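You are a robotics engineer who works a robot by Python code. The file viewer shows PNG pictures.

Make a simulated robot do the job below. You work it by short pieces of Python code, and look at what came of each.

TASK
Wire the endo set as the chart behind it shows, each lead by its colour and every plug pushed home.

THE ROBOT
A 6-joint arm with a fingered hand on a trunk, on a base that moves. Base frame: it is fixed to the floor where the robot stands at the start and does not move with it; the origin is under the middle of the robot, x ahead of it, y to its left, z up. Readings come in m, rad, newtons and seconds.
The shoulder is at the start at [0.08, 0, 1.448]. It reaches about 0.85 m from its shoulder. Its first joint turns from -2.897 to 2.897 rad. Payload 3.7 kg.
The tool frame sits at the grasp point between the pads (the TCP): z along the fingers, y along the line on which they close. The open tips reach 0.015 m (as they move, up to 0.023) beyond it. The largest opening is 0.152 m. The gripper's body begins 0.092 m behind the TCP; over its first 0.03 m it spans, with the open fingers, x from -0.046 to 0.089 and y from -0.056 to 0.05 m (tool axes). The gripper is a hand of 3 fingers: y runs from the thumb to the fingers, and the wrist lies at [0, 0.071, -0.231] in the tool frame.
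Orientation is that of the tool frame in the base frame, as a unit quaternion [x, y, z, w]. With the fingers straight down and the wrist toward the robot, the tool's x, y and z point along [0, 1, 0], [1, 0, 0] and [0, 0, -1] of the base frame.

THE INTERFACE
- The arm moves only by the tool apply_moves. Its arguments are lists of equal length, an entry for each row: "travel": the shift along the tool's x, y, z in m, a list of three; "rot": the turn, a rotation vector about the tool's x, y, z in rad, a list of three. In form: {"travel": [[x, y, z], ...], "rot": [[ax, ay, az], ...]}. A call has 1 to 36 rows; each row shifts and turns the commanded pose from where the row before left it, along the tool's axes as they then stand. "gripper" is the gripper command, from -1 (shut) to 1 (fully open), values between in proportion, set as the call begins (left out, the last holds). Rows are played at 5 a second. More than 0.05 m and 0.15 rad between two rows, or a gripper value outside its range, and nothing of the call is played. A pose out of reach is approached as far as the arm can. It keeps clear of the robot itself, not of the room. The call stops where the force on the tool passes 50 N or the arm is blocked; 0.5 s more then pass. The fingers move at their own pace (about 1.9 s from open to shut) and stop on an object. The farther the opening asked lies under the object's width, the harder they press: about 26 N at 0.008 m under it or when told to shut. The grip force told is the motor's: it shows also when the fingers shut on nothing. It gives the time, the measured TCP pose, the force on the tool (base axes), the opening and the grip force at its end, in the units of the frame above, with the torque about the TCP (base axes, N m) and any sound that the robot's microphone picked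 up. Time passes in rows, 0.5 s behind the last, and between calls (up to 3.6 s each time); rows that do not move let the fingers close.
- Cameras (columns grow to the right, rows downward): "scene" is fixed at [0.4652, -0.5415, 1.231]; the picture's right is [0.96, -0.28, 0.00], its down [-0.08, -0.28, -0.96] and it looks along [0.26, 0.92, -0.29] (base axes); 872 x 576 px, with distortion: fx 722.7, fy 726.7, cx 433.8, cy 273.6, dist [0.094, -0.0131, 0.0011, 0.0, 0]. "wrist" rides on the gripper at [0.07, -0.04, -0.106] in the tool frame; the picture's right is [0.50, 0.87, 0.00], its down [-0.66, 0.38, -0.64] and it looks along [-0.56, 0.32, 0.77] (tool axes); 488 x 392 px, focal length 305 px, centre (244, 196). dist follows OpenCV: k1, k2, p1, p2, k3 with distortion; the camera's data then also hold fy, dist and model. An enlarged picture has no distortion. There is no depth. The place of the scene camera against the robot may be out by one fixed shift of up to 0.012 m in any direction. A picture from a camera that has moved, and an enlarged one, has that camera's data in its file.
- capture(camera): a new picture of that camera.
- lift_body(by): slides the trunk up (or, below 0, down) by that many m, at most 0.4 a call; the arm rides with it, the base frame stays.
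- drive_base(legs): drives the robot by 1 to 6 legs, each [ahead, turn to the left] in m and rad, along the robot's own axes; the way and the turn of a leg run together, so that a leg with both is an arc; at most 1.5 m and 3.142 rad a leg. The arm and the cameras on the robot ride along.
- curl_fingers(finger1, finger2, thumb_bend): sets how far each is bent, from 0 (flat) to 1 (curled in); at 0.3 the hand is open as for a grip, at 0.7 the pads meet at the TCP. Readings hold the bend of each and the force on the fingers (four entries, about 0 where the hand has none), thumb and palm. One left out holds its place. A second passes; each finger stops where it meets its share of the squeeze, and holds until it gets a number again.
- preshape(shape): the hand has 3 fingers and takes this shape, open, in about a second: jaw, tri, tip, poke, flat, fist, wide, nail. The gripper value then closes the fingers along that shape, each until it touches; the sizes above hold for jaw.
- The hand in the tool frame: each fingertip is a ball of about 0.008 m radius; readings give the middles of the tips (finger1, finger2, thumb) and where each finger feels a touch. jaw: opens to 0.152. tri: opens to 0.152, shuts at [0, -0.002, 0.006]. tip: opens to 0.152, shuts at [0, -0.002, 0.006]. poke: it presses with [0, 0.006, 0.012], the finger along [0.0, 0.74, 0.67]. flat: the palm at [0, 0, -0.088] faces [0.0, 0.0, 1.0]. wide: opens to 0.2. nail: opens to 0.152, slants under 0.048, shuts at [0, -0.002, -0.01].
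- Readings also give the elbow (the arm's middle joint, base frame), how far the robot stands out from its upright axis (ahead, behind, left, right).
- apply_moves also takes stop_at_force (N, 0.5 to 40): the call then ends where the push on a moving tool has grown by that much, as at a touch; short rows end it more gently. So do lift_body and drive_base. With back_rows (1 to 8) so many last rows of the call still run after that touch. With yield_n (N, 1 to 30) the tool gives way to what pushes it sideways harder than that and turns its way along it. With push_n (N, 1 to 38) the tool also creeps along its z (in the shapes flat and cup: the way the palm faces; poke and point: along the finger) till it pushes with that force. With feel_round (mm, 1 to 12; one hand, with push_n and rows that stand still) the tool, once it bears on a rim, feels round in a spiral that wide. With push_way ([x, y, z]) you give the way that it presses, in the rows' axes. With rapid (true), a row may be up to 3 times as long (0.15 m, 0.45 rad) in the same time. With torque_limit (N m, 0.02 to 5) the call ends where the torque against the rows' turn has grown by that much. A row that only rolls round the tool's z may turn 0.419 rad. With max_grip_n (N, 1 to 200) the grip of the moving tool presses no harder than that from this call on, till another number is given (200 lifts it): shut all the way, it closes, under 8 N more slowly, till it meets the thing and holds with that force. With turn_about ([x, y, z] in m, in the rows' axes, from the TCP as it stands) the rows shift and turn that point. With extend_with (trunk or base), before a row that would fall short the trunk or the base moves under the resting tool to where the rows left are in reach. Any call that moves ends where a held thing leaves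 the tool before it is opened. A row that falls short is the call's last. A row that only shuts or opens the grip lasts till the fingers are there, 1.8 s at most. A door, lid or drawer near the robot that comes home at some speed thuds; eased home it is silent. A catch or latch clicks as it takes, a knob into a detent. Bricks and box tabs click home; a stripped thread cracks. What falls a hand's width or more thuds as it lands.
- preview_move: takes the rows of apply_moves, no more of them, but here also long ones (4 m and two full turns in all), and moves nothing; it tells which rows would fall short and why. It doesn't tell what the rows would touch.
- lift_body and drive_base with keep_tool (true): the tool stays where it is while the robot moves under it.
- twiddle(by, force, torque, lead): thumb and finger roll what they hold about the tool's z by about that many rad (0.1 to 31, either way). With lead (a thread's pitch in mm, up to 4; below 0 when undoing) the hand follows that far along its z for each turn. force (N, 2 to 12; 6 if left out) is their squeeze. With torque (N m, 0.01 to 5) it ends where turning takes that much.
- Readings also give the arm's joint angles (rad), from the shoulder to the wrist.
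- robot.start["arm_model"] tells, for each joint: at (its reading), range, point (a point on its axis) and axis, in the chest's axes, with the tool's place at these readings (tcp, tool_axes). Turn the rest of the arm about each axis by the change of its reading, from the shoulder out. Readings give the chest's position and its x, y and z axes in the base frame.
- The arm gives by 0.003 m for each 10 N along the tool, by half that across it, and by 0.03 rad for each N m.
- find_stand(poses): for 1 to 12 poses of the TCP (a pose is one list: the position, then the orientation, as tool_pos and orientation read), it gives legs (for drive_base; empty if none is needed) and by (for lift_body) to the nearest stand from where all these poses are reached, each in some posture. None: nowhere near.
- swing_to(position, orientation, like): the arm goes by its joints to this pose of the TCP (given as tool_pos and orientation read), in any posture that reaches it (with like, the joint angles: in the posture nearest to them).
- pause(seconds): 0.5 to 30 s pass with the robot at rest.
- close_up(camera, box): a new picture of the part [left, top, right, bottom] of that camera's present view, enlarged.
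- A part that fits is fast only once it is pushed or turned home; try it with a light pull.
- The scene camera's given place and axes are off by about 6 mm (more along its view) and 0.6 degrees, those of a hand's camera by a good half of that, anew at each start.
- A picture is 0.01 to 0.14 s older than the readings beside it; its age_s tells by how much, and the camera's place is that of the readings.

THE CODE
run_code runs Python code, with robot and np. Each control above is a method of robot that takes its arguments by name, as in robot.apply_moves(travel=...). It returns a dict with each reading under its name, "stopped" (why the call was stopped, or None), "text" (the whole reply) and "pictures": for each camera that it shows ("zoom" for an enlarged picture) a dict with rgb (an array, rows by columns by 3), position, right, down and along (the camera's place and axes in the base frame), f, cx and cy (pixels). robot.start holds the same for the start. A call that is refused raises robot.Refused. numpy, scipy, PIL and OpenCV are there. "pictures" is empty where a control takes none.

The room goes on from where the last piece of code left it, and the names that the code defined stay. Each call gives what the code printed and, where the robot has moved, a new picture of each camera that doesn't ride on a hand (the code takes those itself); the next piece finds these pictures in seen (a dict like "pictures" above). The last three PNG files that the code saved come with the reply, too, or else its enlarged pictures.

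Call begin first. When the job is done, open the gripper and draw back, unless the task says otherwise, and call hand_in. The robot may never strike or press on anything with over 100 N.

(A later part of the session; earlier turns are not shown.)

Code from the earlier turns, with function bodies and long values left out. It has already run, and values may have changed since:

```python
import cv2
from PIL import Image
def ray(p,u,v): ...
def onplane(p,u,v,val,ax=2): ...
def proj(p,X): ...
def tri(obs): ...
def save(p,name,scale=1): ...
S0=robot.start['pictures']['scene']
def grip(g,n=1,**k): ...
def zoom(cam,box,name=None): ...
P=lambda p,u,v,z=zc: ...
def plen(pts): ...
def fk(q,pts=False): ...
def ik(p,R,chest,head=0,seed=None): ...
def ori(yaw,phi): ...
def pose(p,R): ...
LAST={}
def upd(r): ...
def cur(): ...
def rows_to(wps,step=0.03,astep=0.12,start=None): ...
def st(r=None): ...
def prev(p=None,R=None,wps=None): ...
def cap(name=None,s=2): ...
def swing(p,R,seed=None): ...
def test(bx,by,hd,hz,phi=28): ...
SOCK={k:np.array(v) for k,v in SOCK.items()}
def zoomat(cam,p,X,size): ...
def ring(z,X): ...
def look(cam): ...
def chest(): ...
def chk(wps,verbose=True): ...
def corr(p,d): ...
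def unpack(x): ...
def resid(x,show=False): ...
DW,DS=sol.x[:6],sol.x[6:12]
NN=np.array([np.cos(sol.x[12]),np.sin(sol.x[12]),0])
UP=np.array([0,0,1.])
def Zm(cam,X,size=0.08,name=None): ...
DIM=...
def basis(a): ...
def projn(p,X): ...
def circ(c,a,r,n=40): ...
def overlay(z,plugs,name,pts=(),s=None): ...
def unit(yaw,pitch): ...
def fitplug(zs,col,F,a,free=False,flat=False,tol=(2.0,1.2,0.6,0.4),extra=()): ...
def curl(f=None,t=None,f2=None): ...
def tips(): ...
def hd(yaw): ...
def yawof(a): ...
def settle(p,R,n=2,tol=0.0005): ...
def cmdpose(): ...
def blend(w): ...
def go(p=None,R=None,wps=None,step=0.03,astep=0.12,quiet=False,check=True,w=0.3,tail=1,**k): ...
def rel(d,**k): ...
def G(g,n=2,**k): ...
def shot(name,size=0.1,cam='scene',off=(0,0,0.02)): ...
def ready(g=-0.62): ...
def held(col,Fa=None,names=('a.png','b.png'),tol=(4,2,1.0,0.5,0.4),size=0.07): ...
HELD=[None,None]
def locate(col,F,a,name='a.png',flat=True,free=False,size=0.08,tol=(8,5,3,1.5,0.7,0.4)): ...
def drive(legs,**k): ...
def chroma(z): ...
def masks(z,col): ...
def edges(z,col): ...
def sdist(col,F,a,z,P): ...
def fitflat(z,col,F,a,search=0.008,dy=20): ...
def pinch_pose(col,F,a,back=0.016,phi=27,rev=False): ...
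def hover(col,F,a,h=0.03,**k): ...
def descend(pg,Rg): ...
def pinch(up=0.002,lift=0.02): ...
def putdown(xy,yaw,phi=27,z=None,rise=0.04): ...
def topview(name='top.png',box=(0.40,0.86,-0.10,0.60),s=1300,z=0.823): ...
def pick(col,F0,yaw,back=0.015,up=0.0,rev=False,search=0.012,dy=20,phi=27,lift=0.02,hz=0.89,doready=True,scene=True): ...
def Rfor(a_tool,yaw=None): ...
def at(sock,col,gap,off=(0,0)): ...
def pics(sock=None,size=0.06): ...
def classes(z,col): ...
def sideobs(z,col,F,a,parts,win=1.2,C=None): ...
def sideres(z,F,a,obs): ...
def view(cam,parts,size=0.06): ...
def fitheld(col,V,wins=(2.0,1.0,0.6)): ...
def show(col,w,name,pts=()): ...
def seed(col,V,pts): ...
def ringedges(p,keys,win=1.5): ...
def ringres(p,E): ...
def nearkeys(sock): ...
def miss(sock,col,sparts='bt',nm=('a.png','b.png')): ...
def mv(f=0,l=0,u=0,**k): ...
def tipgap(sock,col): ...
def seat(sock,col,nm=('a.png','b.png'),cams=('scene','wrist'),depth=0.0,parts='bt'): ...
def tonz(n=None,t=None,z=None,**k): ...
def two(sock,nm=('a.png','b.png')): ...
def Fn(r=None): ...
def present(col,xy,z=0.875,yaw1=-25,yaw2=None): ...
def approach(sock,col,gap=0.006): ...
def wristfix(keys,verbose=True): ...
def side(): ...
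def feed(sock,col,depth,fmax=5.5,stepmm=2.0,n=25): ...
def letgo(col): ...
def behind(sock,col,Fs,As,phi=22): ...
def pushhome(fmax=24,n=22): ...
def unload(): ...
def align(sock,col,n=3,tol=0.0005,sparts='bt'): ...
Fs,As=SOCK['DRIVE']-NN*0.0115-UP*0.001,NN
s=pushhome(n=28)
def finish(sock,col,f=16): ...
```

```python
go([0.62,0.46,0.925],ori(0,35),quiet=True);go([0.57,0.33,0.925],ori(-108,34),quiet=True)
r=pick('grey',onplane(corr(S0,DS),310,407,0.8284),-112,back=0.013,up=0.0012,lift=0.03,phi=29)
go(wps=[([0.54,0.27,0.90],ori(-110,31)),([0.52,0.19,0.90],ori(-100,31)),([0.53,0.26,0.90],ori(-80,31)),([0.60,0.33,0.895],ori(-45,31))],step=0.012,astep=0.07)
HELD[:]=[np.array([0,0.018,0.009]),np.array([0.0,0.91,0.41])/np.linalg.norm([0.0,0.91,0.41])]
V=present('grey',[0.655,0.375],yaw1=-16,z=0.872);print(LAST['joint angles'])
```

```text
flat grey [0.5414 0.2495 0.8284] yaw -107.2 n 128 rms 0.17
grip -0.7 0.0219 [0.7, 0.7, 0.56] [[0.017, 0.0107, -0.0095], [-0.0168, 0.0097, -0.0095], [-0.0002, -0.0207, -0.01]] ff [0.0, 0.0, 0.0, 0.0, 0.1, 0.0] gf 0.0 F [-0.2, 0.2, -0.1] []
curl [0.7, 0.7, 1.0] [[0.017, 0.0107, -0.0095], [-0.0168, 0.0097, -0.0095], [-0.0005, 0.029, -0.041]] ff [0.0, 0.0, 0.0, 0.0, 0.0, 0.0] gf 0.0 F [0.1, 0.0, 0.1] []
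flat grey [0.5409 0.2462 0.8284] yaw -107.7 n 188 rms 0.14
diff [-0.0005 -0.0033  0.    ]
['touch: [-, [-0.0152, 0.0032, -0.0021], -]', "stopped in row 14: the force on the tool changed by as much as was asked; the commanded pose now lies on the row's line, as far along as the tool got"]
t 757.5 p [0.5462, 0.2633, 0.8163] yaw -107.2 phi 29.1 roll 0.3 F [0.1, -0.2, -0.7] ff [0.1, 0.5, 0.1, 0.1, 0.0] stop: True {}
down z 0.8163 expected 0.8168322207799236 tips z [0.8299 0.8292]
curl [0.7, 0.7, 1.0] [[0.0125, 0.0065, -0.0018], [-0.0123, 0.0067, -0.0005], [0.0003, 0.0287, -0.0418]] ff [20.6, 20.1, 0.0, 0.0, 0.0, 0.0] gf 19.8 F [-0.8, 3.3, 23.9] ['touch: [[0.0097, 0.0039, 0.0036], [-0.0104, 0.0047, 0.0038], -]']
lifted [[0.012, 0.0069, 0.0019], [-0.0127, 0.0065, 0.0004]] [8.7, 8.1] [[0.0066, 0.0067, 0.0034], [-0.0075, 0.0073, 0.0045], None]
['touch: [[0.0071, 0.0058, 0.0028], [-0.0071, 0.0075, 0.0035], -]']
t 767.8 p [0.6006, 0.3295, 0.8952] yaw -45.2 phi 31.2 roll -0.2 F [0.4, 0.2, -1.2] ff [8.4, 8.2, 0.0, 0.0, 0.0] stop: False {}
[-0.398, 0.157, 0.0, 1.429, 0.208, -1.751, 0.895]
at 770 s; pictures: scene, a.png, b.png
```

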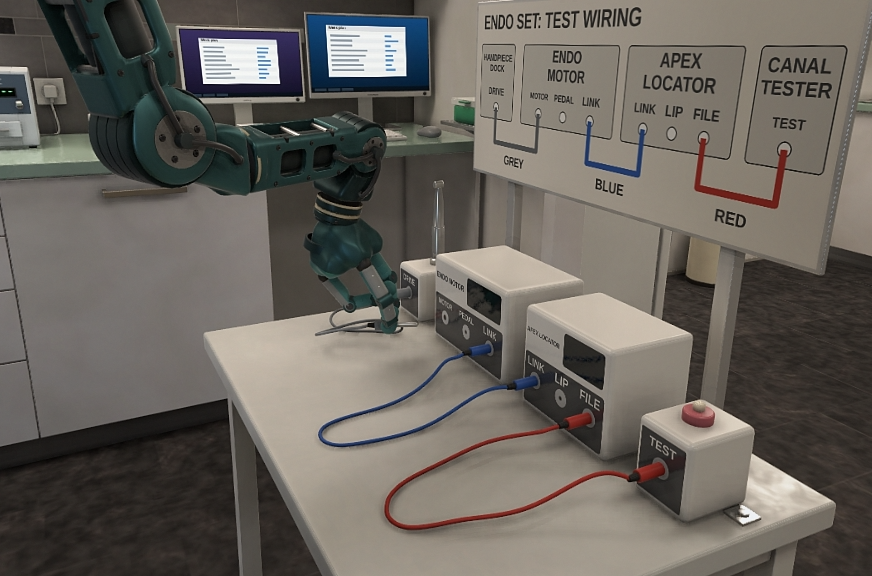

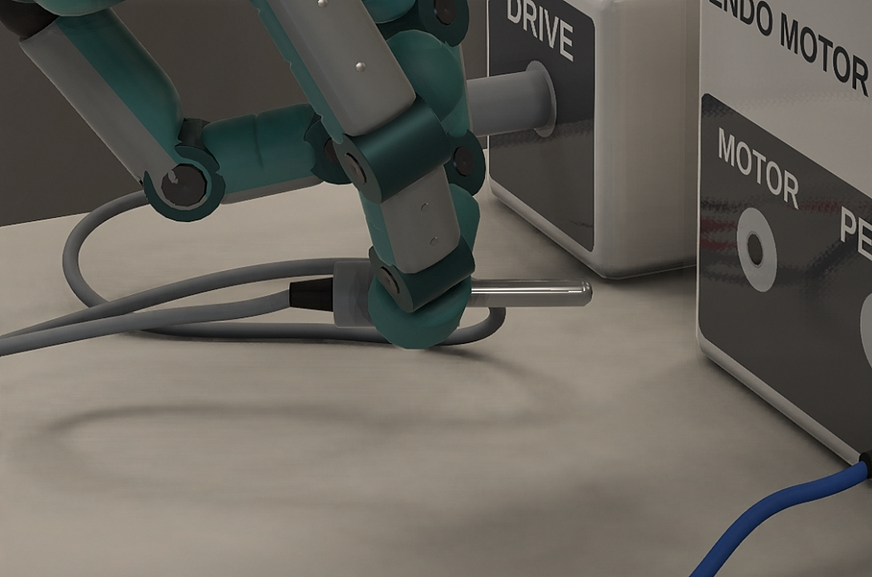

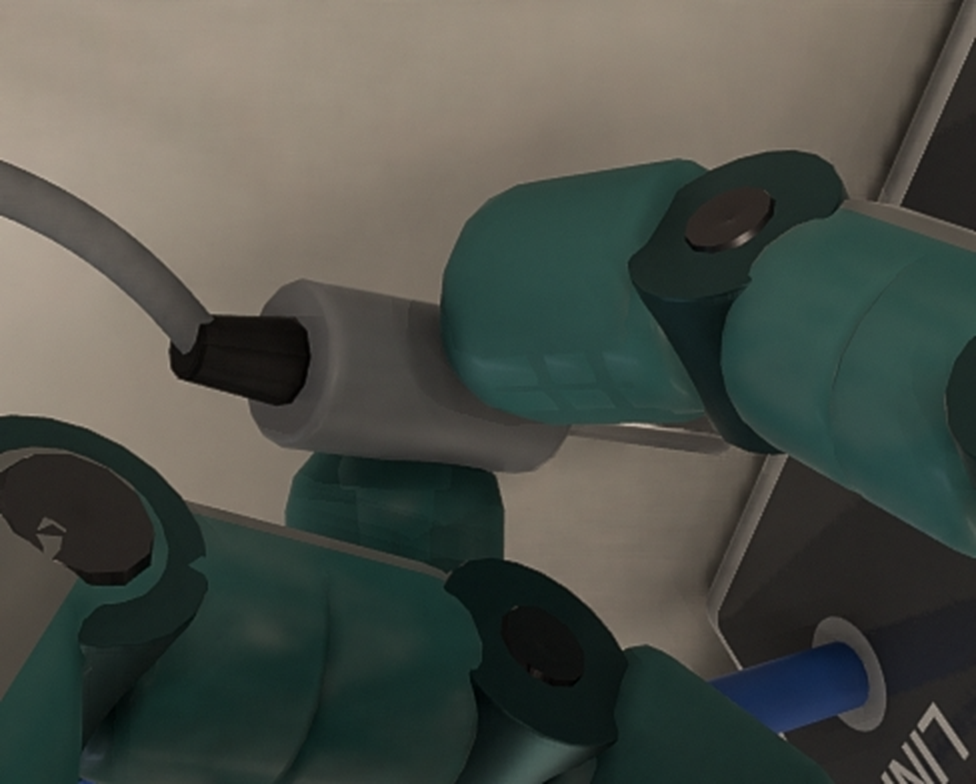

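```python
seed('grey',V,[(0,'tip',593,293),(0,'end',289,295),(1,'end',188,348),(1,'rear',288,360)])
V[0]['parts']='pt';V[1]['parts']='bt'
fitheld('grey',V,wins=(1.5,1.2,0.8,0.5));show('grey',V[0],'c.png')
pt,Rt=at('MOTOR','grey',0.03,(0,0));go(pt,Rt,step=0.012,astep=0.07,quiet=True)
pt,Rt=at('MOTOR','grey',0.008,(-0.0005,0));go(pt,Rt,step=0.004,stop_at_force=3)
d,a2=miss('MOTOR','grey',sparts='pt')
```

```text
seed [array([-0.0003,  0.0154,  0.0092]), array([0.026 , 0.9082, 0.4177])] scene off [-0.0004 -0.0001  0.0001] res [-0.2  0.   0.2 -0.  -0.3 -0.1  0.2  0.1 -0.1 -0.   0.   0.1]
scene n {'p': 99, 'b': 0, 't': 20} med|e| 0.06 off 0.0
wrist n {'p': 0, 'b': 33, 't': 20} med|e| 0.07 off -0.1
HELD [array([-0.0008,  0.0156,  0.0088]), array([0.0075, 0.9111, 0.412 ])] phi 24.3 dyaw 0.4
['touch: [[0.0062, 0.0061, 0.0039], [-0.007, 0.0076, 0.0044], -]']
t 773.3 p [0.6968, 0.3887, 0.8618] yaw 10.4 phi 24.4 roll 0.2 F [-0.7, 0.5, 0.3] ff [8.5, 8.3, 0.0, 0.0, 0.1] stop: False {}
wristfix [('MOTOR', 18), ('LINKm', 12), ('LINKa', 36)] [-0.001  -0.0004  0.     -0.0001  0.     -0.0005  0.    ]
n [54, 55] x [ 0.0006  0.0005 -0.0041  0.0157] | tip: gap 8.7 left -1.11 up 0.08 mm; yaw err -0.3 pitch 1.0
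at 773 s; pictures: scene, c.png, a.png, b.png
```

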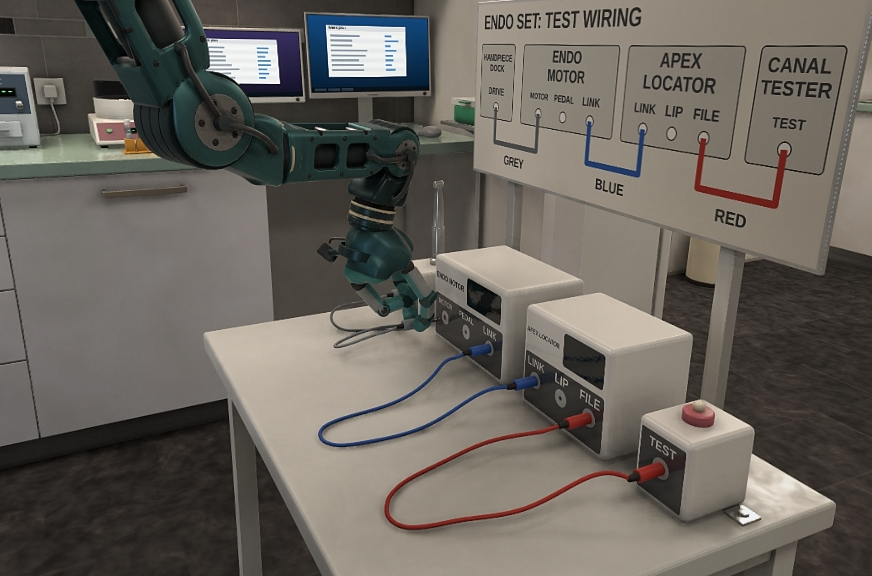

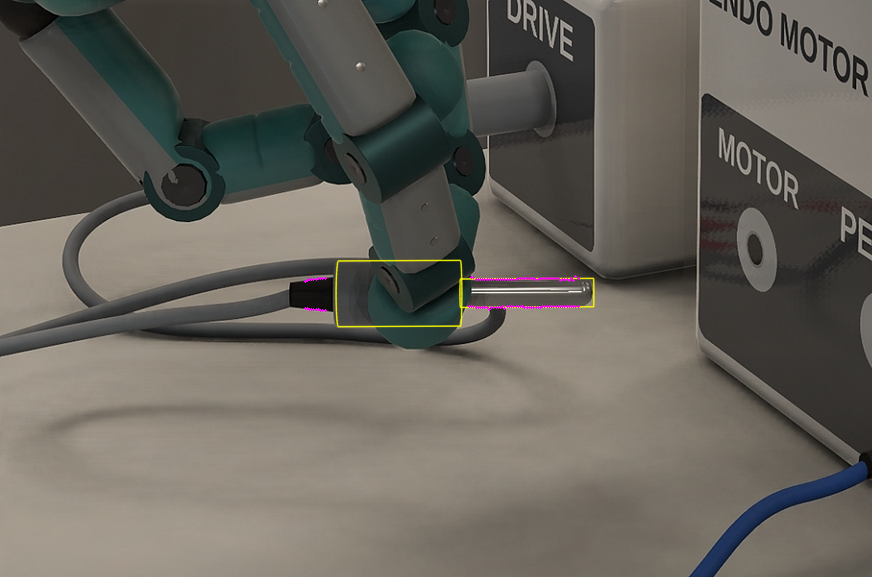

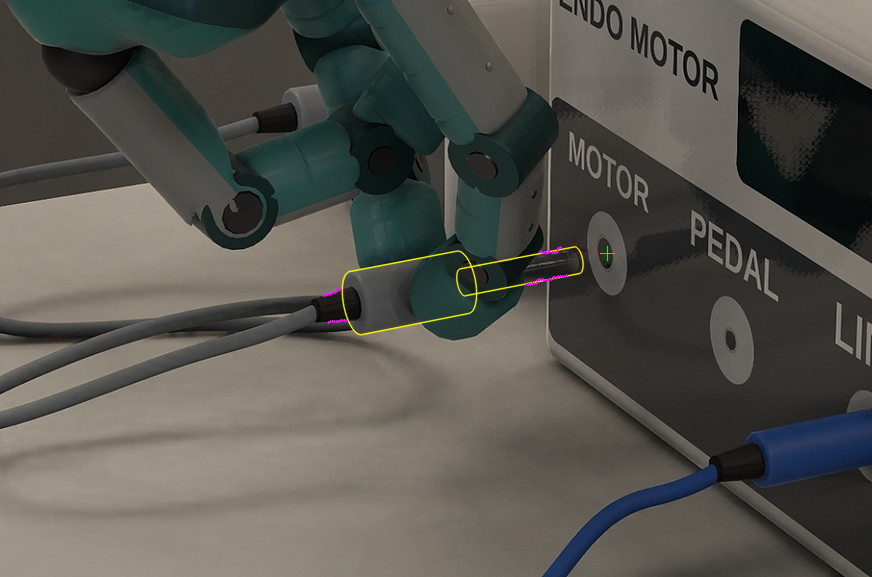

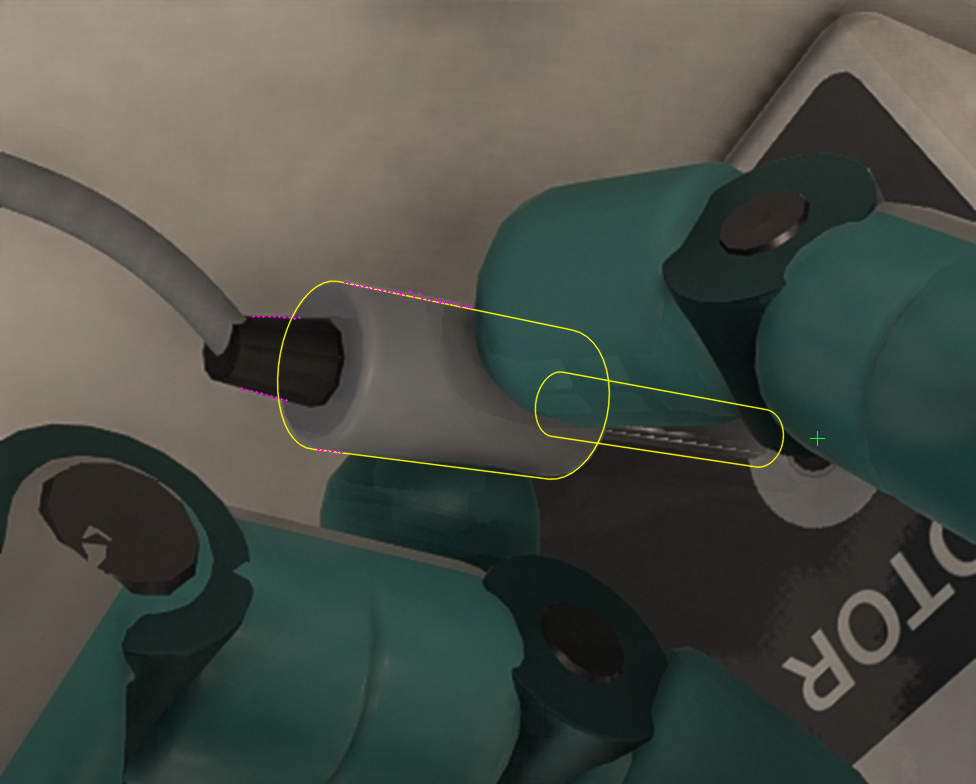

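```python
print(cur())
print(SOCK)
```

```text
(array([0.6968, 0.3887, 0.8618]), array([[-0.1809,  0.8956,  0.4063],
       [ 0.9835,  0.1631,  0.0785],
       [ 0.0041,  0.4138, -0.9104]]))
{'DRIVE': array([0.7285, 0.5177, 0.8609]), 'MOTOR': array([0.7514, 0.3995, 0.8609]), 'PEDAL': array([0.7629, 0.3404, 0.8609]), 'LINKm': array([0.7743, 0.2813, 0.8609]), 'LINKa': array([0.7938, 0.181 , 0.8609]), 'LIP': array([0.803 , 0.1336, 0.8609]), 'FILE': array([0.8122, 0.0864, 0.8609]), 'TEST': array([ 0.8316, -0.014 ,  0.8609])}
at 773 s; pictures: none, as the robot has not moved
```

```python
mv(3,1.1,0,tail=2)
d,a2=miss('MOTOR','grey',sparts='pt')
```

```text
pos n,t,z 761.0 251.2 862.9 F n,t,z -0.2 0.3 -0.0 ff [8.3, 8.3, 0.0] ['touch: [[0.006, 0.0069, 0.0043], [-0.0071, 0.0067, 0.0055], -]']
wristfix [('MOTOR', 20), ('LINKm', 20), ('LINKa', 36)] [-0.0006  0.0002 -0.0003  0.0008 -0.0002  0.0007  0.    ]
n [54, 55] x [-0.0002 -0.0006 -0.0051  0.0156] | tip: gap 5.7 left 0.34 up 0.69 mm; yaw err -0.4 pitch 1.0
at 775 s; pictures: scene, a.png, b.png
```

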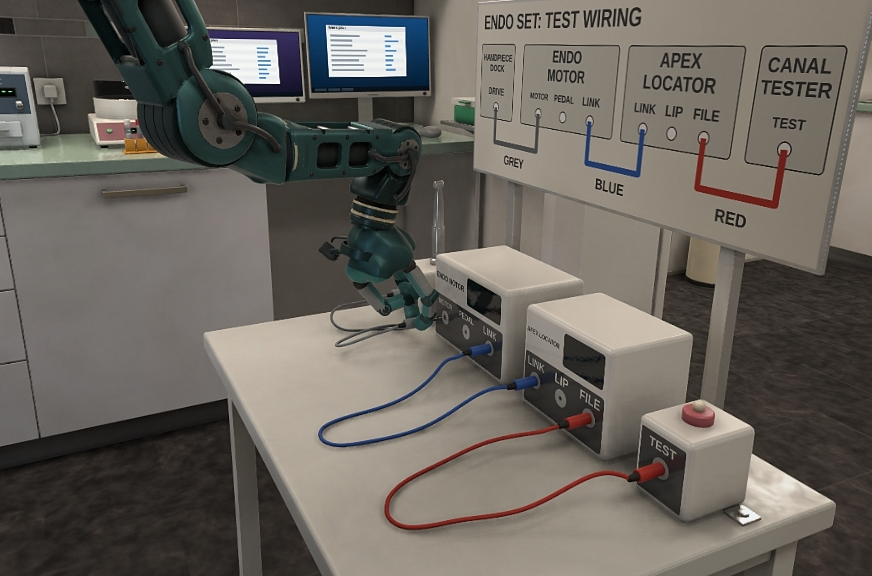

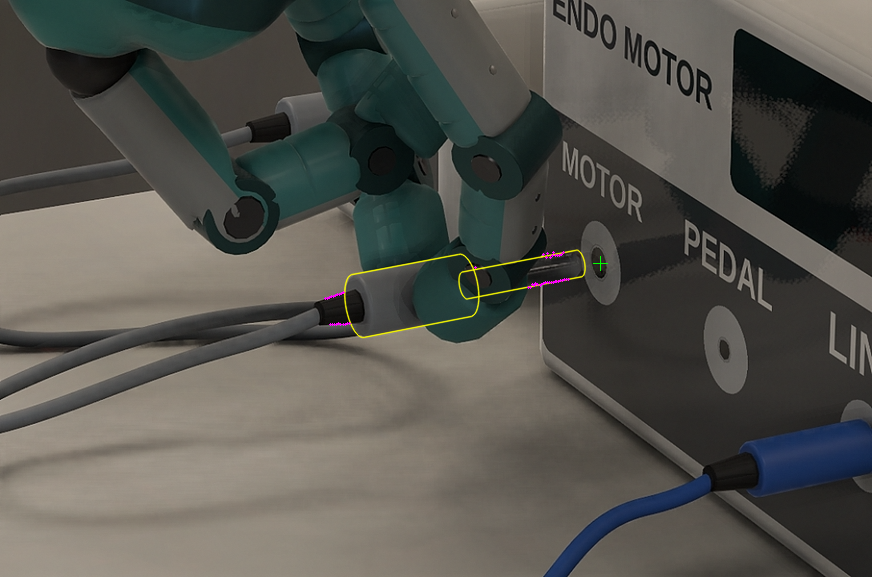

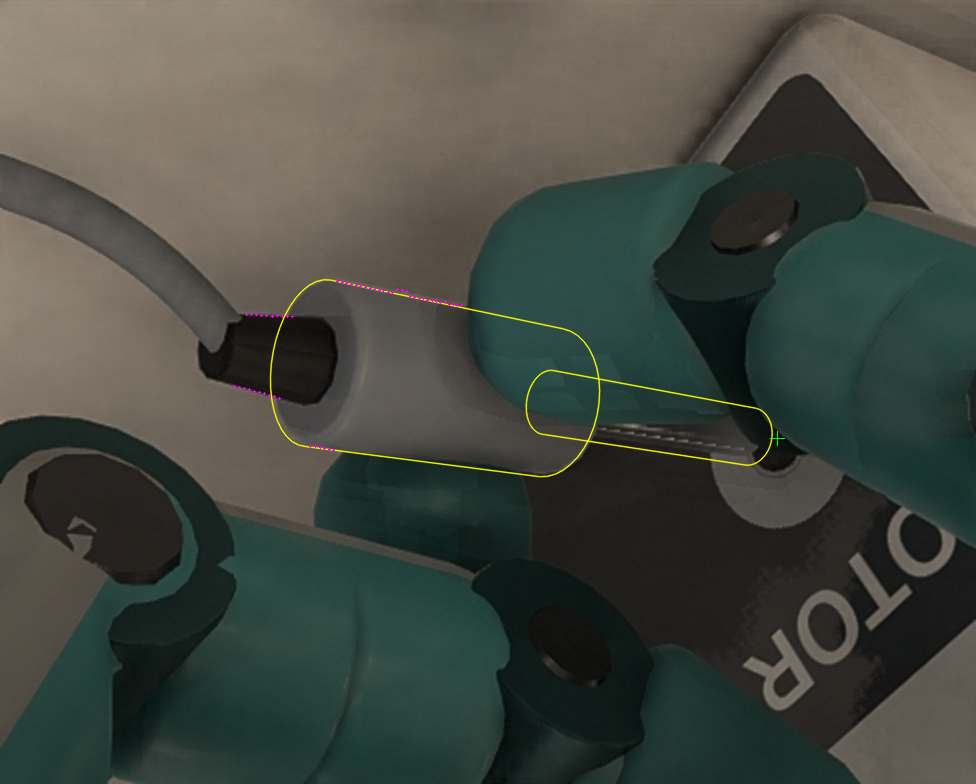

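```python
mv(1,-0.2,-0.5,tail=2)
g=feed('MOTOR','grey',18,fmax=7,stepmm=2.5)
z=Zm('scene',SOCK['MOTOR']-NN*0.015,0.06);save(z,'a.png')
```

```text
pos n,t,z 762.1 251.1 862.7 F n,t,z 0.5 0.1 -0.3 ff [8.3, 8.4, 0.0] ['touch: [[0.0068, 0.0061, 0.0038], [-0.0068, 0.0072, 0.0053], -]']
pos n,t,z 764.2 250.7 862.6 F n,t,z 0.0 -0.2 0.0 ff [8.4, 8.2, 0.1] ['touch: [[0.0069, 0.0068, 0.004], [-0.0063, 0.0071, 0.0042], -]']
    gap 1.7
pos n,t,z 766.9 250.1 861.4 F n,t,z 0.1 -0.4 -0.1 ff [8.3, 8.3, 0.0] ['touch: [[0.0072, 0.0068, 0.0044], [-0.0066, 0.0059, 0.0052], -]']
    gap -0.9
pos n,t,z 770.2 251.6 862.7 F n,t,z -0.2 -0.5 -0.1 ff [8.2, 8.5, 0.0] ['touch: [[0.0072, 0.0062, 0.002], [-0.0068, 0.0076, 0.005], -]']
    gap -4.3
pos n,t,z 772.8 250.1 862.7 F n,t,z 0.1 -0.5 -0.2 ff [8.1, 8.6, 0.0] ['touch: [[0.0074, 0.0065, 0.0029], [-0.0068, 0.0057, 0.0051], -]']
    gap -6.8
pos n,t,z 775.9 250.2 863.6 F n,t,z -0.0 -0.3 -0.2 ff [8.2, 8.6, 0.0] ['touch: [[0.0073, 0.0062, 0.0036], [-0.0076, 0.0076, 0.0054], -]']
    gap -9.9
pos n,t,z 776.8 250.5 863.5 F n,t,z -1.9 -0.9 -0.4 ff [8.9, 9.9, 0.1] ['touch: [[0.007, 0.0058, 0.0038], [-0.007, 0.0075, 0.0054], -]']
    gap -10.9
pos n,t,z 778.1 250.6 862.8 F n,t,z -3.9 -0.5 -0.2 ff [9.4, 9.8, 0.1] ['touch: [[0.0072, 0.0072, 0.0042], [-0.007, 0.0085, 0.0063], -]']
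    gap -12.1
pos n,t,z 780.1 249.4 863.1 F n,t,z -2.9 -0.4 -0.2 ff [9.6, 9.9, 0.0] ['touch: [[0.0067, 0.0072, 0.0051], [-0.0067, 0.0068, 0.0064], -]']
    gap -14.1
pos n,t,z 783.0 249.4 864.3 F n,t,z -3.1 -0.2 -0.8 ff [10.1, 10.0, 0.0] ['touch: [[0.0073, 0.0072, 0.0045], [-0.007, 0.0068, 0.0068], -]']
    gap -17.1
pos n,t,z 784.0 250.4 863.8 F n,t,z -4.9 0.2 -0.4 ff [10.5, 10.1, 0.0] ['touch: [[0.0067, 0.0074, 0.0052], [-0.0076, 0.0077, 0.005], -]']
    gap -18.1
at 792 s; pictures: scene, a.png
```

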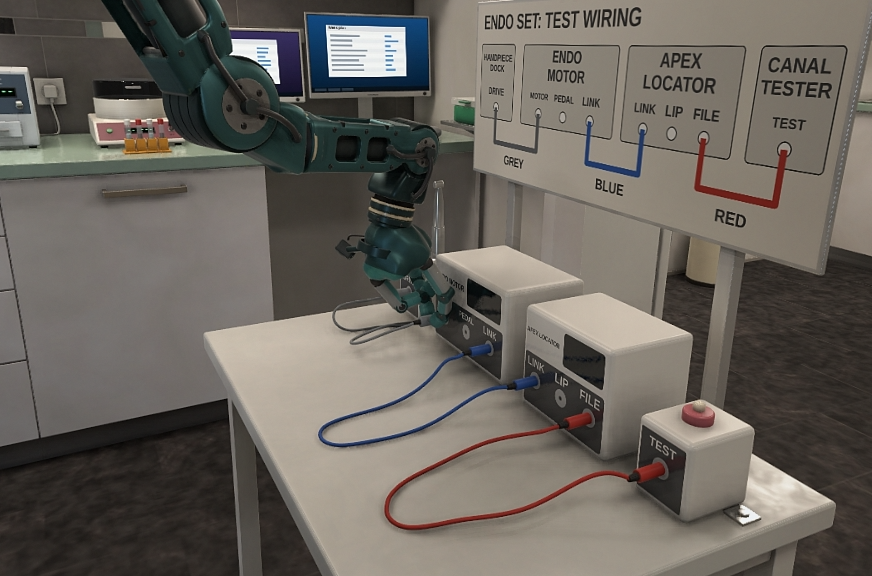

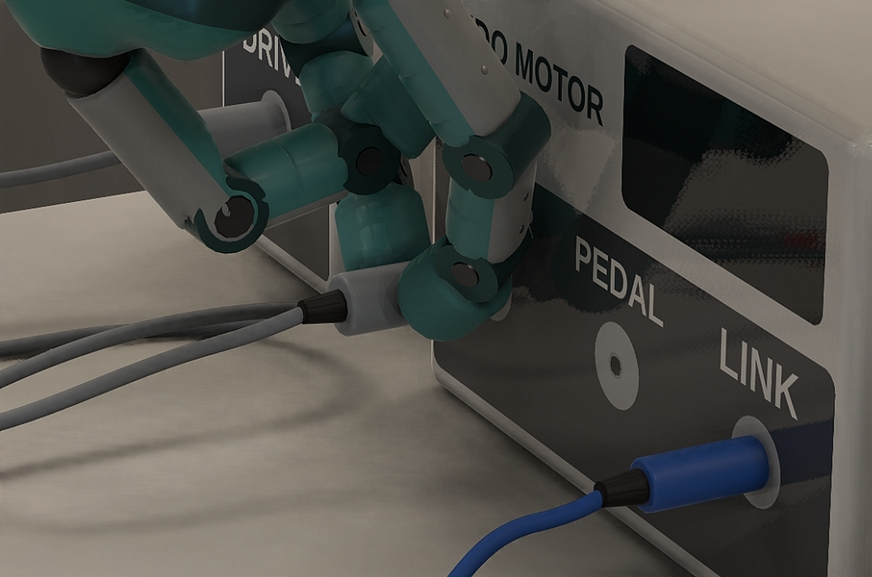

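```python
letgo('grey')
z=Zm('scene',SOCK['MOTOR']-NN*0.015,0.04)
overlay(z,[('grey',SOCK['MOTOR']-NN*0.012-UP*0.0005,NN)],'a.png')
zw=Zm('wrist',SOCK['MOTOR']-NN*0.02,0.05)
zw=corr(zw,wristfix(nearkeys('MOTOR'),False))
overlay(zw,[('grey',SOCK['MOTOR']-NN*0.012-UP*0.0005,NN)],'b.png')
print(DIM['grey'])
```

```text
pos n,t,z 784.0 250.6 863.9 F n,t,z -1.6 -0.1 -0.8 ff [9.2, 9.3, 0.0] ['touch: [[0.0076, 0.0071, 0.0054], [-0.0067, 0.0074, 0.0053], -]']
curl [0.63, 0.63, 1.0] [[0.0192, 0.011, 0.0055], [-0.0194, 0.0115, 0.0043], [-0.0005, 0.0288, -0.0398]] ff [0.0, 0.0, 0.0, 0.1, 0.1, 0.0] gf 0.1 F [-0.3, -0.4, -0.1] []
pos n,t,z 770.9 250.4 863.9 F n,t,z -0.9 -0.4 0.2 ff [0.0, 0.1, 0.1] []
{'L': 0.0275, 'R': 0.0074, 'pl': 0.03, 'pr': 0.0032, 'bl': 0.01}
at 796 s; pictures: scene, a.png, b.png
```

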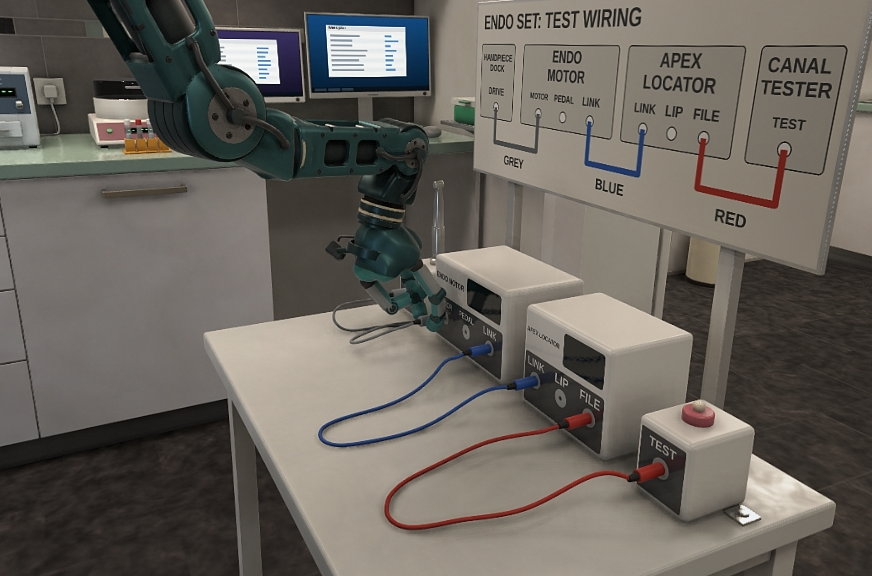

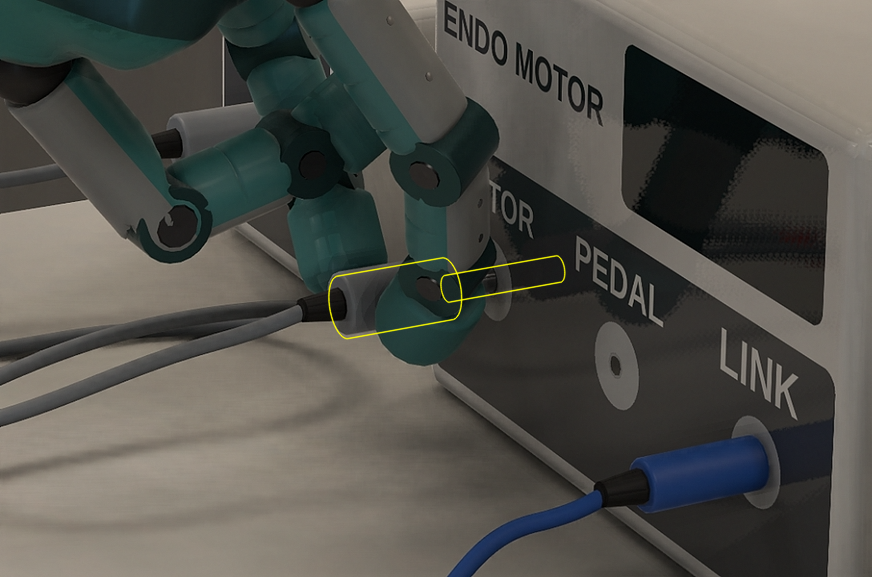

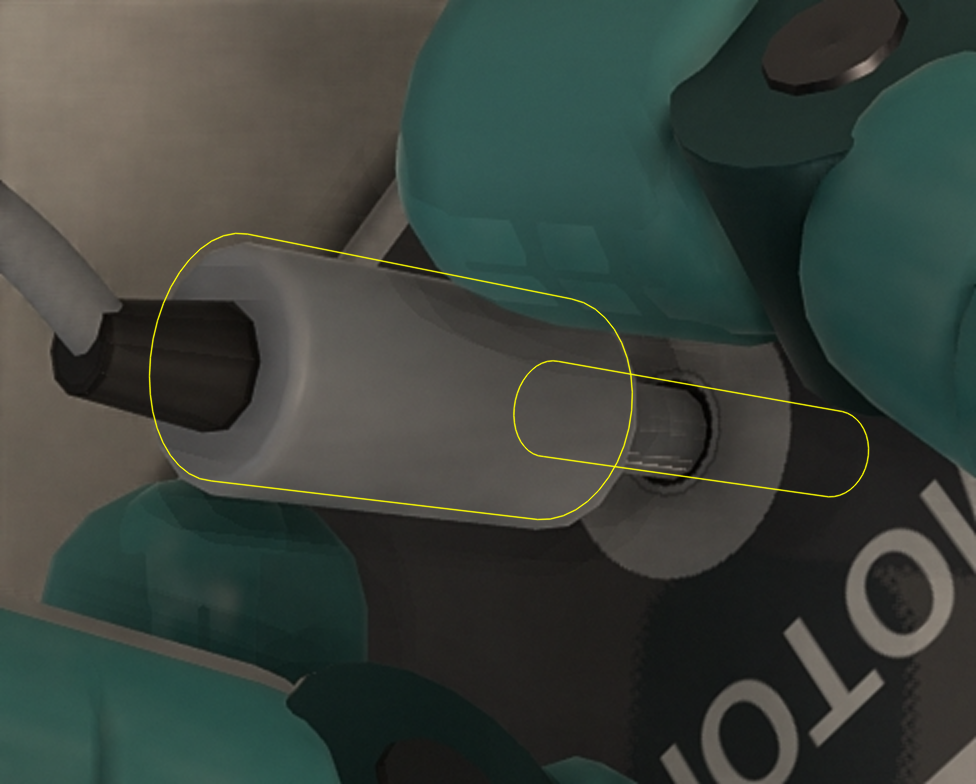

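```python
Fs,As=SOCK['MOTOR']-NN*0.012-UP*0.0005,NN
behind('MOTOR','grey',Fs,As); upd(robot.pause(seconds=0.6))
s=pushhome(n=28);print('snapped',s)
z=Zm('scene',SOCK['MOTOR']-NN*0.015,0.04)
overlay(z,[('grey',SOCK['MOTOR'],NN)],'a.png')
```

```text
t 797.8 p [0.6953, 0.3896, 0.8686] yaw 10.7 phi 22.1 roll -0.3 F [-0.05, 0.31, 0.77] ff [0.0, 0.1, 0.0, 0.0, 0.0] stop: None {}
curl [0.68, 0.68, 1.0] [[0.0115, 0.0071, 0.0062], [-0.01, 0.0063, 0.006], [0.0002, 0.03, -0.0397]] ff [0.0, 0.1, 0.0, 0.1, 0.0, 0.0] gf 0.0 F [-0.8, -0.2, -0.3] []
curl [0.69, 0.69, 1.0] [[0.0086, 0.0051, 0.0072], [-0.0079, 0.0054, 0.0064], [-0.0004, 0.03, -0.0401]] ff [3.3, 4.6, 0.0, 0.0, 0.1, 0.0] gf 4.1 F [1.3, -0.5, 0.6] ['touch: [[0.0016, 0.0042, 0.0094], [-0.0027, 0.0037, 0.0105], -]']
pos n,t,z 758.4 249.7 867.3 F n,t,z -1.3 -0.4 0.7 ff [3.9, 5.7, 0.1] ['touch: [[0.0022, 0.0036, 0.0103], [-0.003, 0.0045, 0.0098], -]']
pos n,t,z 759.6 249.9 869.6 F n,t,z -3.5 -0.1 1.0 ff [3.2, 2.9, 0.1] ['touch: [[0.004, 0.0063, 0.0115], [-0.0032, 0.005, 0.0119], -]']
pos n,t,z 759.6 248.7 869.4 F n,t,z -5.9 0.3 1.1 ff [5.1, 5.1, 0.0] ['touch: [[0.0044, 0.0065, 0.0126], [-0.0043, 0.006, 0.0131], -]']
pos n,t,z 761.2 248.3 869.8 F n,t,z -7.4 0.6 0.7 ff [6.5, 5.4, 0.1] ['touch: [[0.0049, 0.0082, 0.013], [-0.005, 0.0071, 0.0133], -]']
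pos n,t,z 759.8 249.4 870.4 F n,t,z -8.7 -0.1 -0.2 ff [7.1, 7.2, 0.0] ['touch: [[0.005, 0.0075, 0.0128], [-0.0056, 0.0084, 0.0129], -]']
pos n,t,z 762.3 249.4 870.6 F n,t,z -10.7 -0.1 0.5 ff [8.6, 8.8, 0.0] ['touch: [[0.0055, 0.0081, 0.0141], [-0.0045, 0.0072, 0.0142], -]']
pos n,t,z 765.2 249.2 869.5 F n,t,z -8.8 0.3 0.1 ff [8.0, 7.4, 0.0] ['touch: [[0.0043, 0.008, 0.0137], [-0.0048, 0.0073, 0.0141], -]']
pos n,t,z 768.6 248.8 870.1 F n,t,z -9.2 0.6 0.6 ff [8.7, 7.2, 0.0] ['touch: [[0.0051, 0.0078, 0.0152], [-0.0036, 0.0066, 0.0141], -]']
pos n,t,z 768.5 249.2 870.8 F n,t,z -8.9 -0.2 0.1 ff [7.4, 8.2, 0.0] ['touch: [[0.0054, 0.0082, 0.0137], [-0.0045, 0.0086, 0.0143], -]']
pos n,t,z 771.5 250.9 870.2 F n,t,z -8.9 -0.0 0.2 ff [7.4, 8.3, 0.0] ['touch: [[0.005, 0.0078, 0.0138], [-0.005, 0.0081, 0.0146], -]', 'heard: snap']
snapped True
at 815 s; pictures: scene, a.png
```

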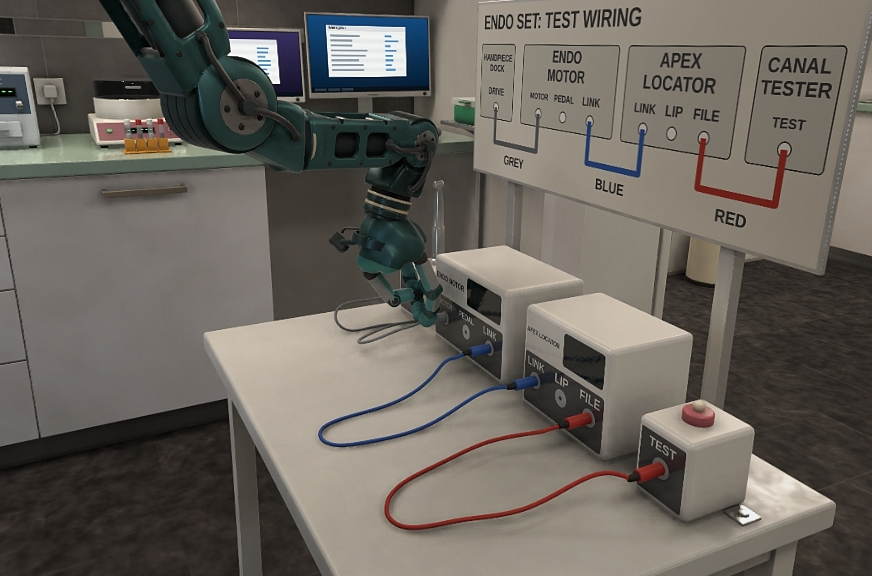

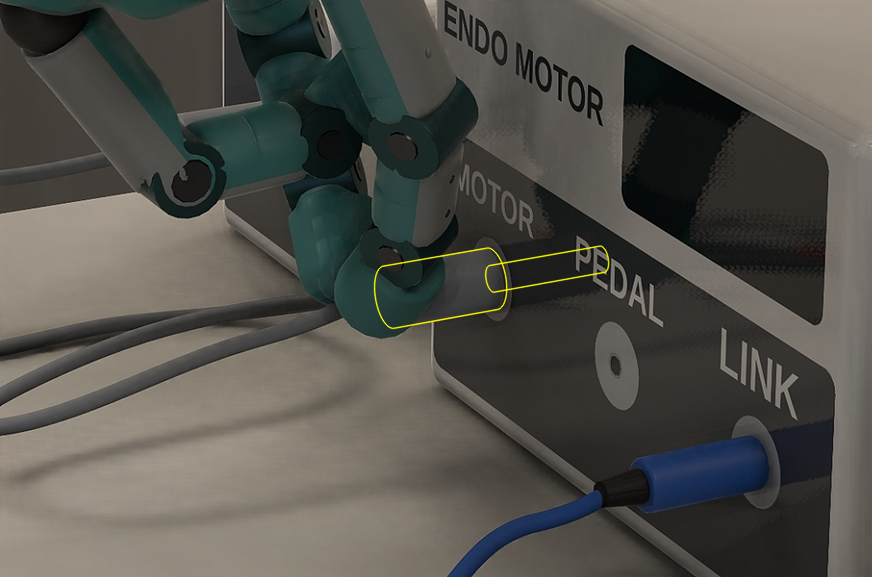

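```python
finish('MOTOR','grey')
print(cur())
```

```text
pos n,t,z 772.1 249.5 870.3 F n,t,z -9.7 0.6 -0.5 ff [8.8, 7.6, 0.0] ['touch: [[0.0047, 0.008, 0.0144], [-0.0048, 0.0074, 0.0143], -]']
pos n,t,z 772.2 249.6 870.3 F n,t,z -12.3 0.5 0.0 ff [10.6, 9.5, 0.0] ['touch: [[0.0047, 0.0084, 0.0139], [-0.005, 0.0077, 0.0146], -]']
pos n,t,z 772.2 249.6 870.3 F n,t,z -16.1 0.8 0.7 ff [12.8, 11.2, 0.0] ['touch: [[0.0051, 0.0077, 0.0138], [-0.0049, 0.0081, 0.0132], -]']
pos n,t,z 772.1 249.6 870.3 F n,t,z -9.4 0.0 -0.9 ff [8.6, 7.9, 0.0] ['touch: [[0.0051, 0.0076, 0.0138], [-0.0055, 0.0081, 0.0136], -]']
pos n,t,z 771.7 250.0 870.6 F n,t,z -2.0 -1.2 0.3 ff [1.6, 4.1, 0.0] ['touch: [[0.0032, 0.0049, 0.0113], [-0.0031, 0.007, 0.0142], -]']
curl [0.62, 0.62, 1.0] [[0.0197, 0.0121, 0.0069], [-0.0207, 0.0122, 0.0058], [-0.0001, 0.0287, -0.0417]] ff [0.0, 0.1, 0.1, 0.1, 0.0, 0.1] gf 0.0 F [-0.4, 0.2, -1.1] []
pos n,t,z 765.4 250.0 884.0 F n,t,z -0.3 0.2 0.3 ff [0.0, 0.0, 0.0] []
pos n,t,z 749.2 251.1 908.7 F n,t,z -0.5 0.5 -0.4 ff [0.0, 0.0, 0.0] []
(array([0.6877, 0.3892, 0.9087]), array([[-0.1869,  0.9121,  0.3648],
       [ 0.9824,  0.1752,  0.0652],
       [-0.0044,  0.3706, -0.9288]]))
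at 826 s; pictures: scene, a.png, b.png
```

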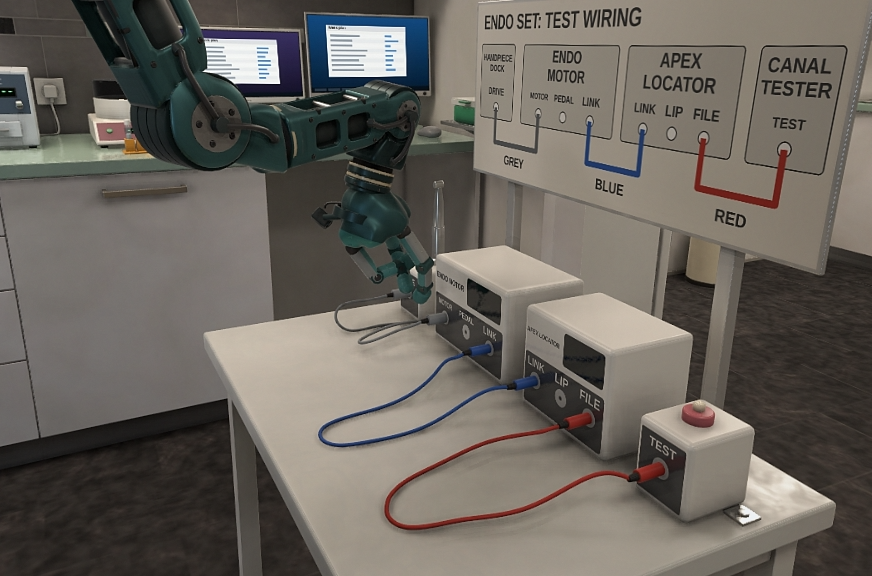

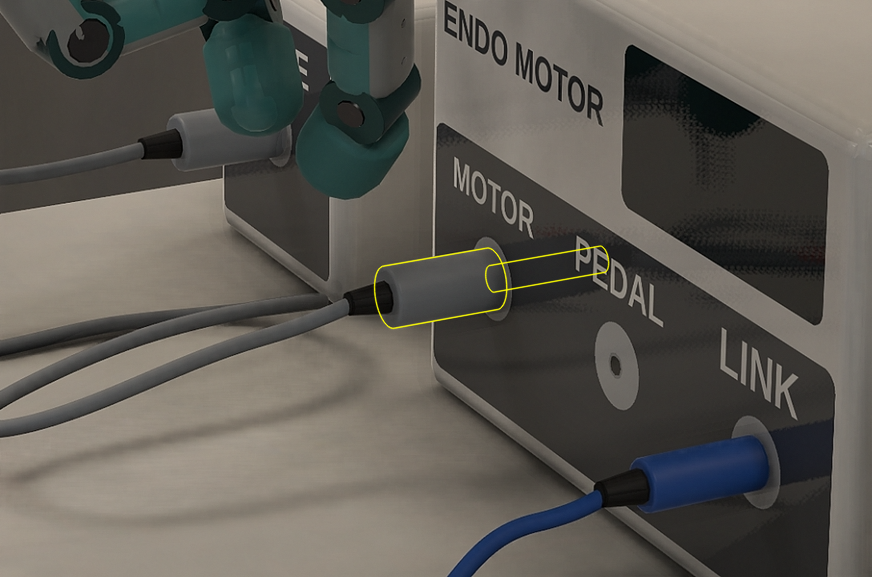

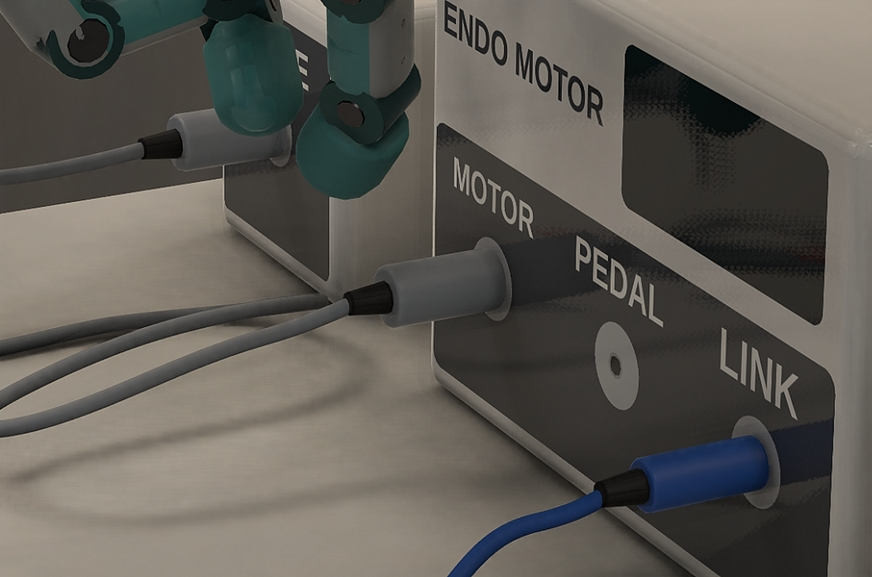

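```python
r=go([0.63,0.37,0.928],ori(8,30),step=0.008,quiet=True);st()
r=go([0.58,0.35,0.98],ori(8,42),step=0.01,quiet=True);st()
w=robot.capture(camera='wrist')['pictures']['wrist'];save(w,'a.png')
z=Zm('scene',(SOCK['DRIVE']+SOCK['MOTOR'])/2-NN*0.06,0.16);save(z,'b.png')
```

```text
t 828.7 p [0.6298, 0.3706, 0.9287] yaw 8.1 phi 30.0 roll -0.1 F [0.1, 0.2, -0.2] ff [0.0, 0.1, 0.1, 0.0, 0.0] stop: None {}
t 830.9 p [0.5809, 0.3498, 0.9805] yaw 8.0 phi 41.8 roll -0.0 F [0.3, 0.0, 0.0] ff [0.0, 0.0, 0.0, 0.0, 0.0] stop: None {}
at 831 s; pictures: scene, a.png, b.png
```

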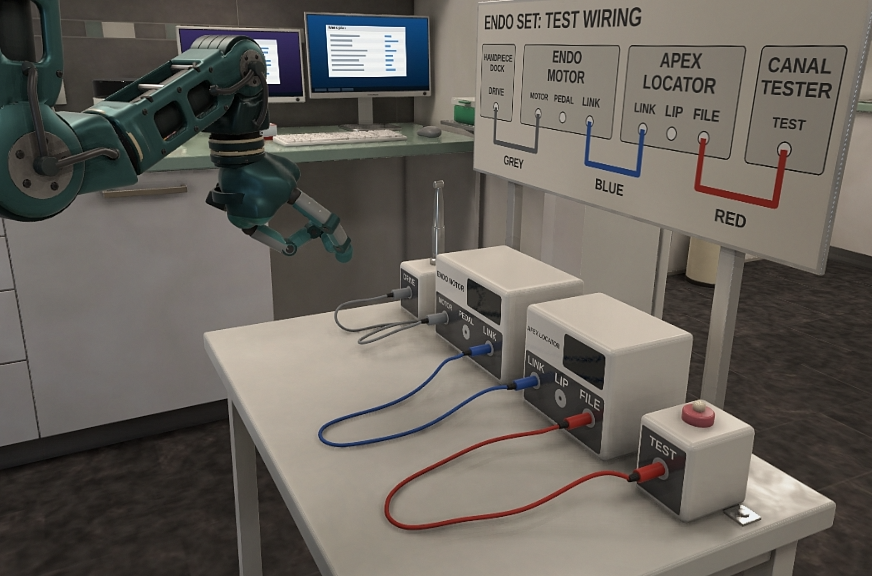

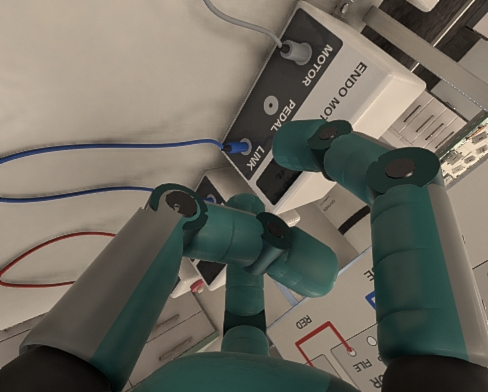

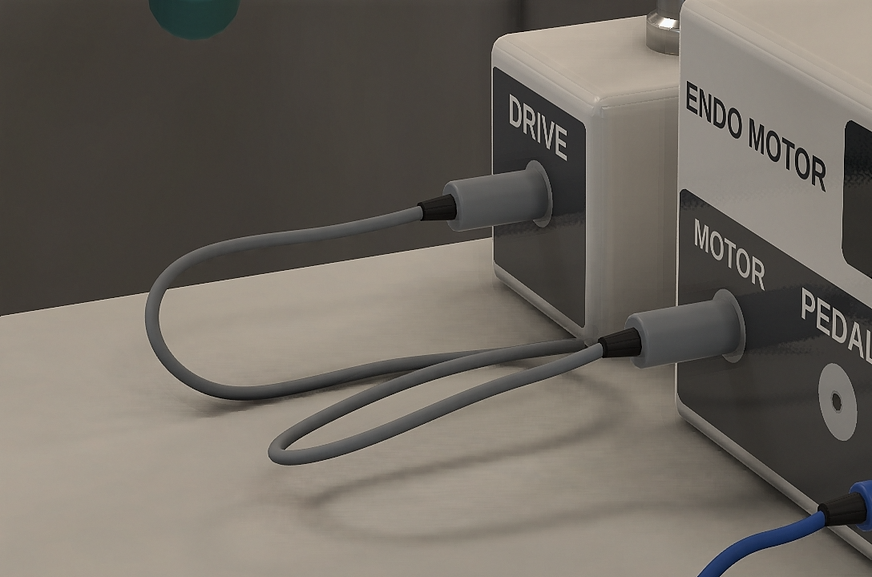

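```python
r=go([0.55,0.34,1.02],ori(8,48),step=0.01,quiet=True);st()
upd(robot.preshape(shape='jaw'))
r=robot.pause(seconds=5);upd(r);print(r['text'][:600])
for k,c in [('LINKm','blue'),('LINKa','blue'),('FILE','red'),('TEST','red')]:
    seat(k,c,cams=('scene',),nm=('t.png',))
ims=[]
for k,c in [('DRIVE','grey'),('MOTOR','grey'),('LINKm','blue'),('LINKa','blue'),('FILE','red'),('TEST','red')]:
    z=Zm('scene',SOCK[k]-NN*0.012,0.04);overlay(z,[(c,SOCK[k],NN)],'t.png')
    im=np.array(Image.open('t.png'));H,W=im.shape[:2]
    ims.append(cv2.resize(im[H//2-200:H//2+160,W//2-240:W//2+240],(480,360)))
import os;os.remove('t.png')
Image.fromarray(np.vstack([np.hstack(ims[:3]),np.hstack(ims[3:])])).save('a.png')
z=robot.close_up(camera='scene',box=[460,0,872,280])['pictures']['zoom'];save(z,'b.png')
```

```text
t 832.4 p [0.5511, 0.3399, 1.0212] yaw 7.8 phi 47.8 roll 0.1 F [0.4, 0.0, 0.8] ff [0.0, 0.0, 0.1, 0.0, 0.0] stop: None {}
time_s: 838.5
tool_pos: [0.5515, 0.34, 1.0209]
orientation: [0.601, 0.689, 0.305, 0.266]
force: [-0.7, -0.6, -0.5]
mean force: [-0.02, 0.0, -0.01]
wrist_torque: [0.0, -0.04, -0.03]
grip_width: 0.1521
grasp_force: 0.1
shape: jaw
bend: [0.3, 0.3, 0.3]
finger forces: [0.0, 0.0, 0.1, 0.1, 0.1, 0.0]
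fingertips: [[0.0735, 0.0427, 0.0061], [-0.0714, 0.042, 0.0053], [-0.0001, -0.0836, 0.0062]]
joint angles: [-0.759, -0.346, 0.0, 2.389, -0.105, -1.948, 0.777]
elbow: [0.2844, 0.1188, 1.1369]
trunk travel left (down, up): [-0.833, 0.007]
robot x, y, heading: [0.2545, 0.1691, 0.2]
stands out: [0.375, 0.26
LINKm body gap 0.0 mm yaw -0.8 pitch 0.4 n [152]
LINKa body gap 0.1 mm yaw -0.7 pitch 1.0 n [168]
FILE body gap 0.0 mm yaw -1.4 pitch 1.3 n [185]
TEST body gap -0.0 mm yaw -0.4 pitch 1.4 n [206]
at 839 s; pictures: scene, a.png, b.png
```

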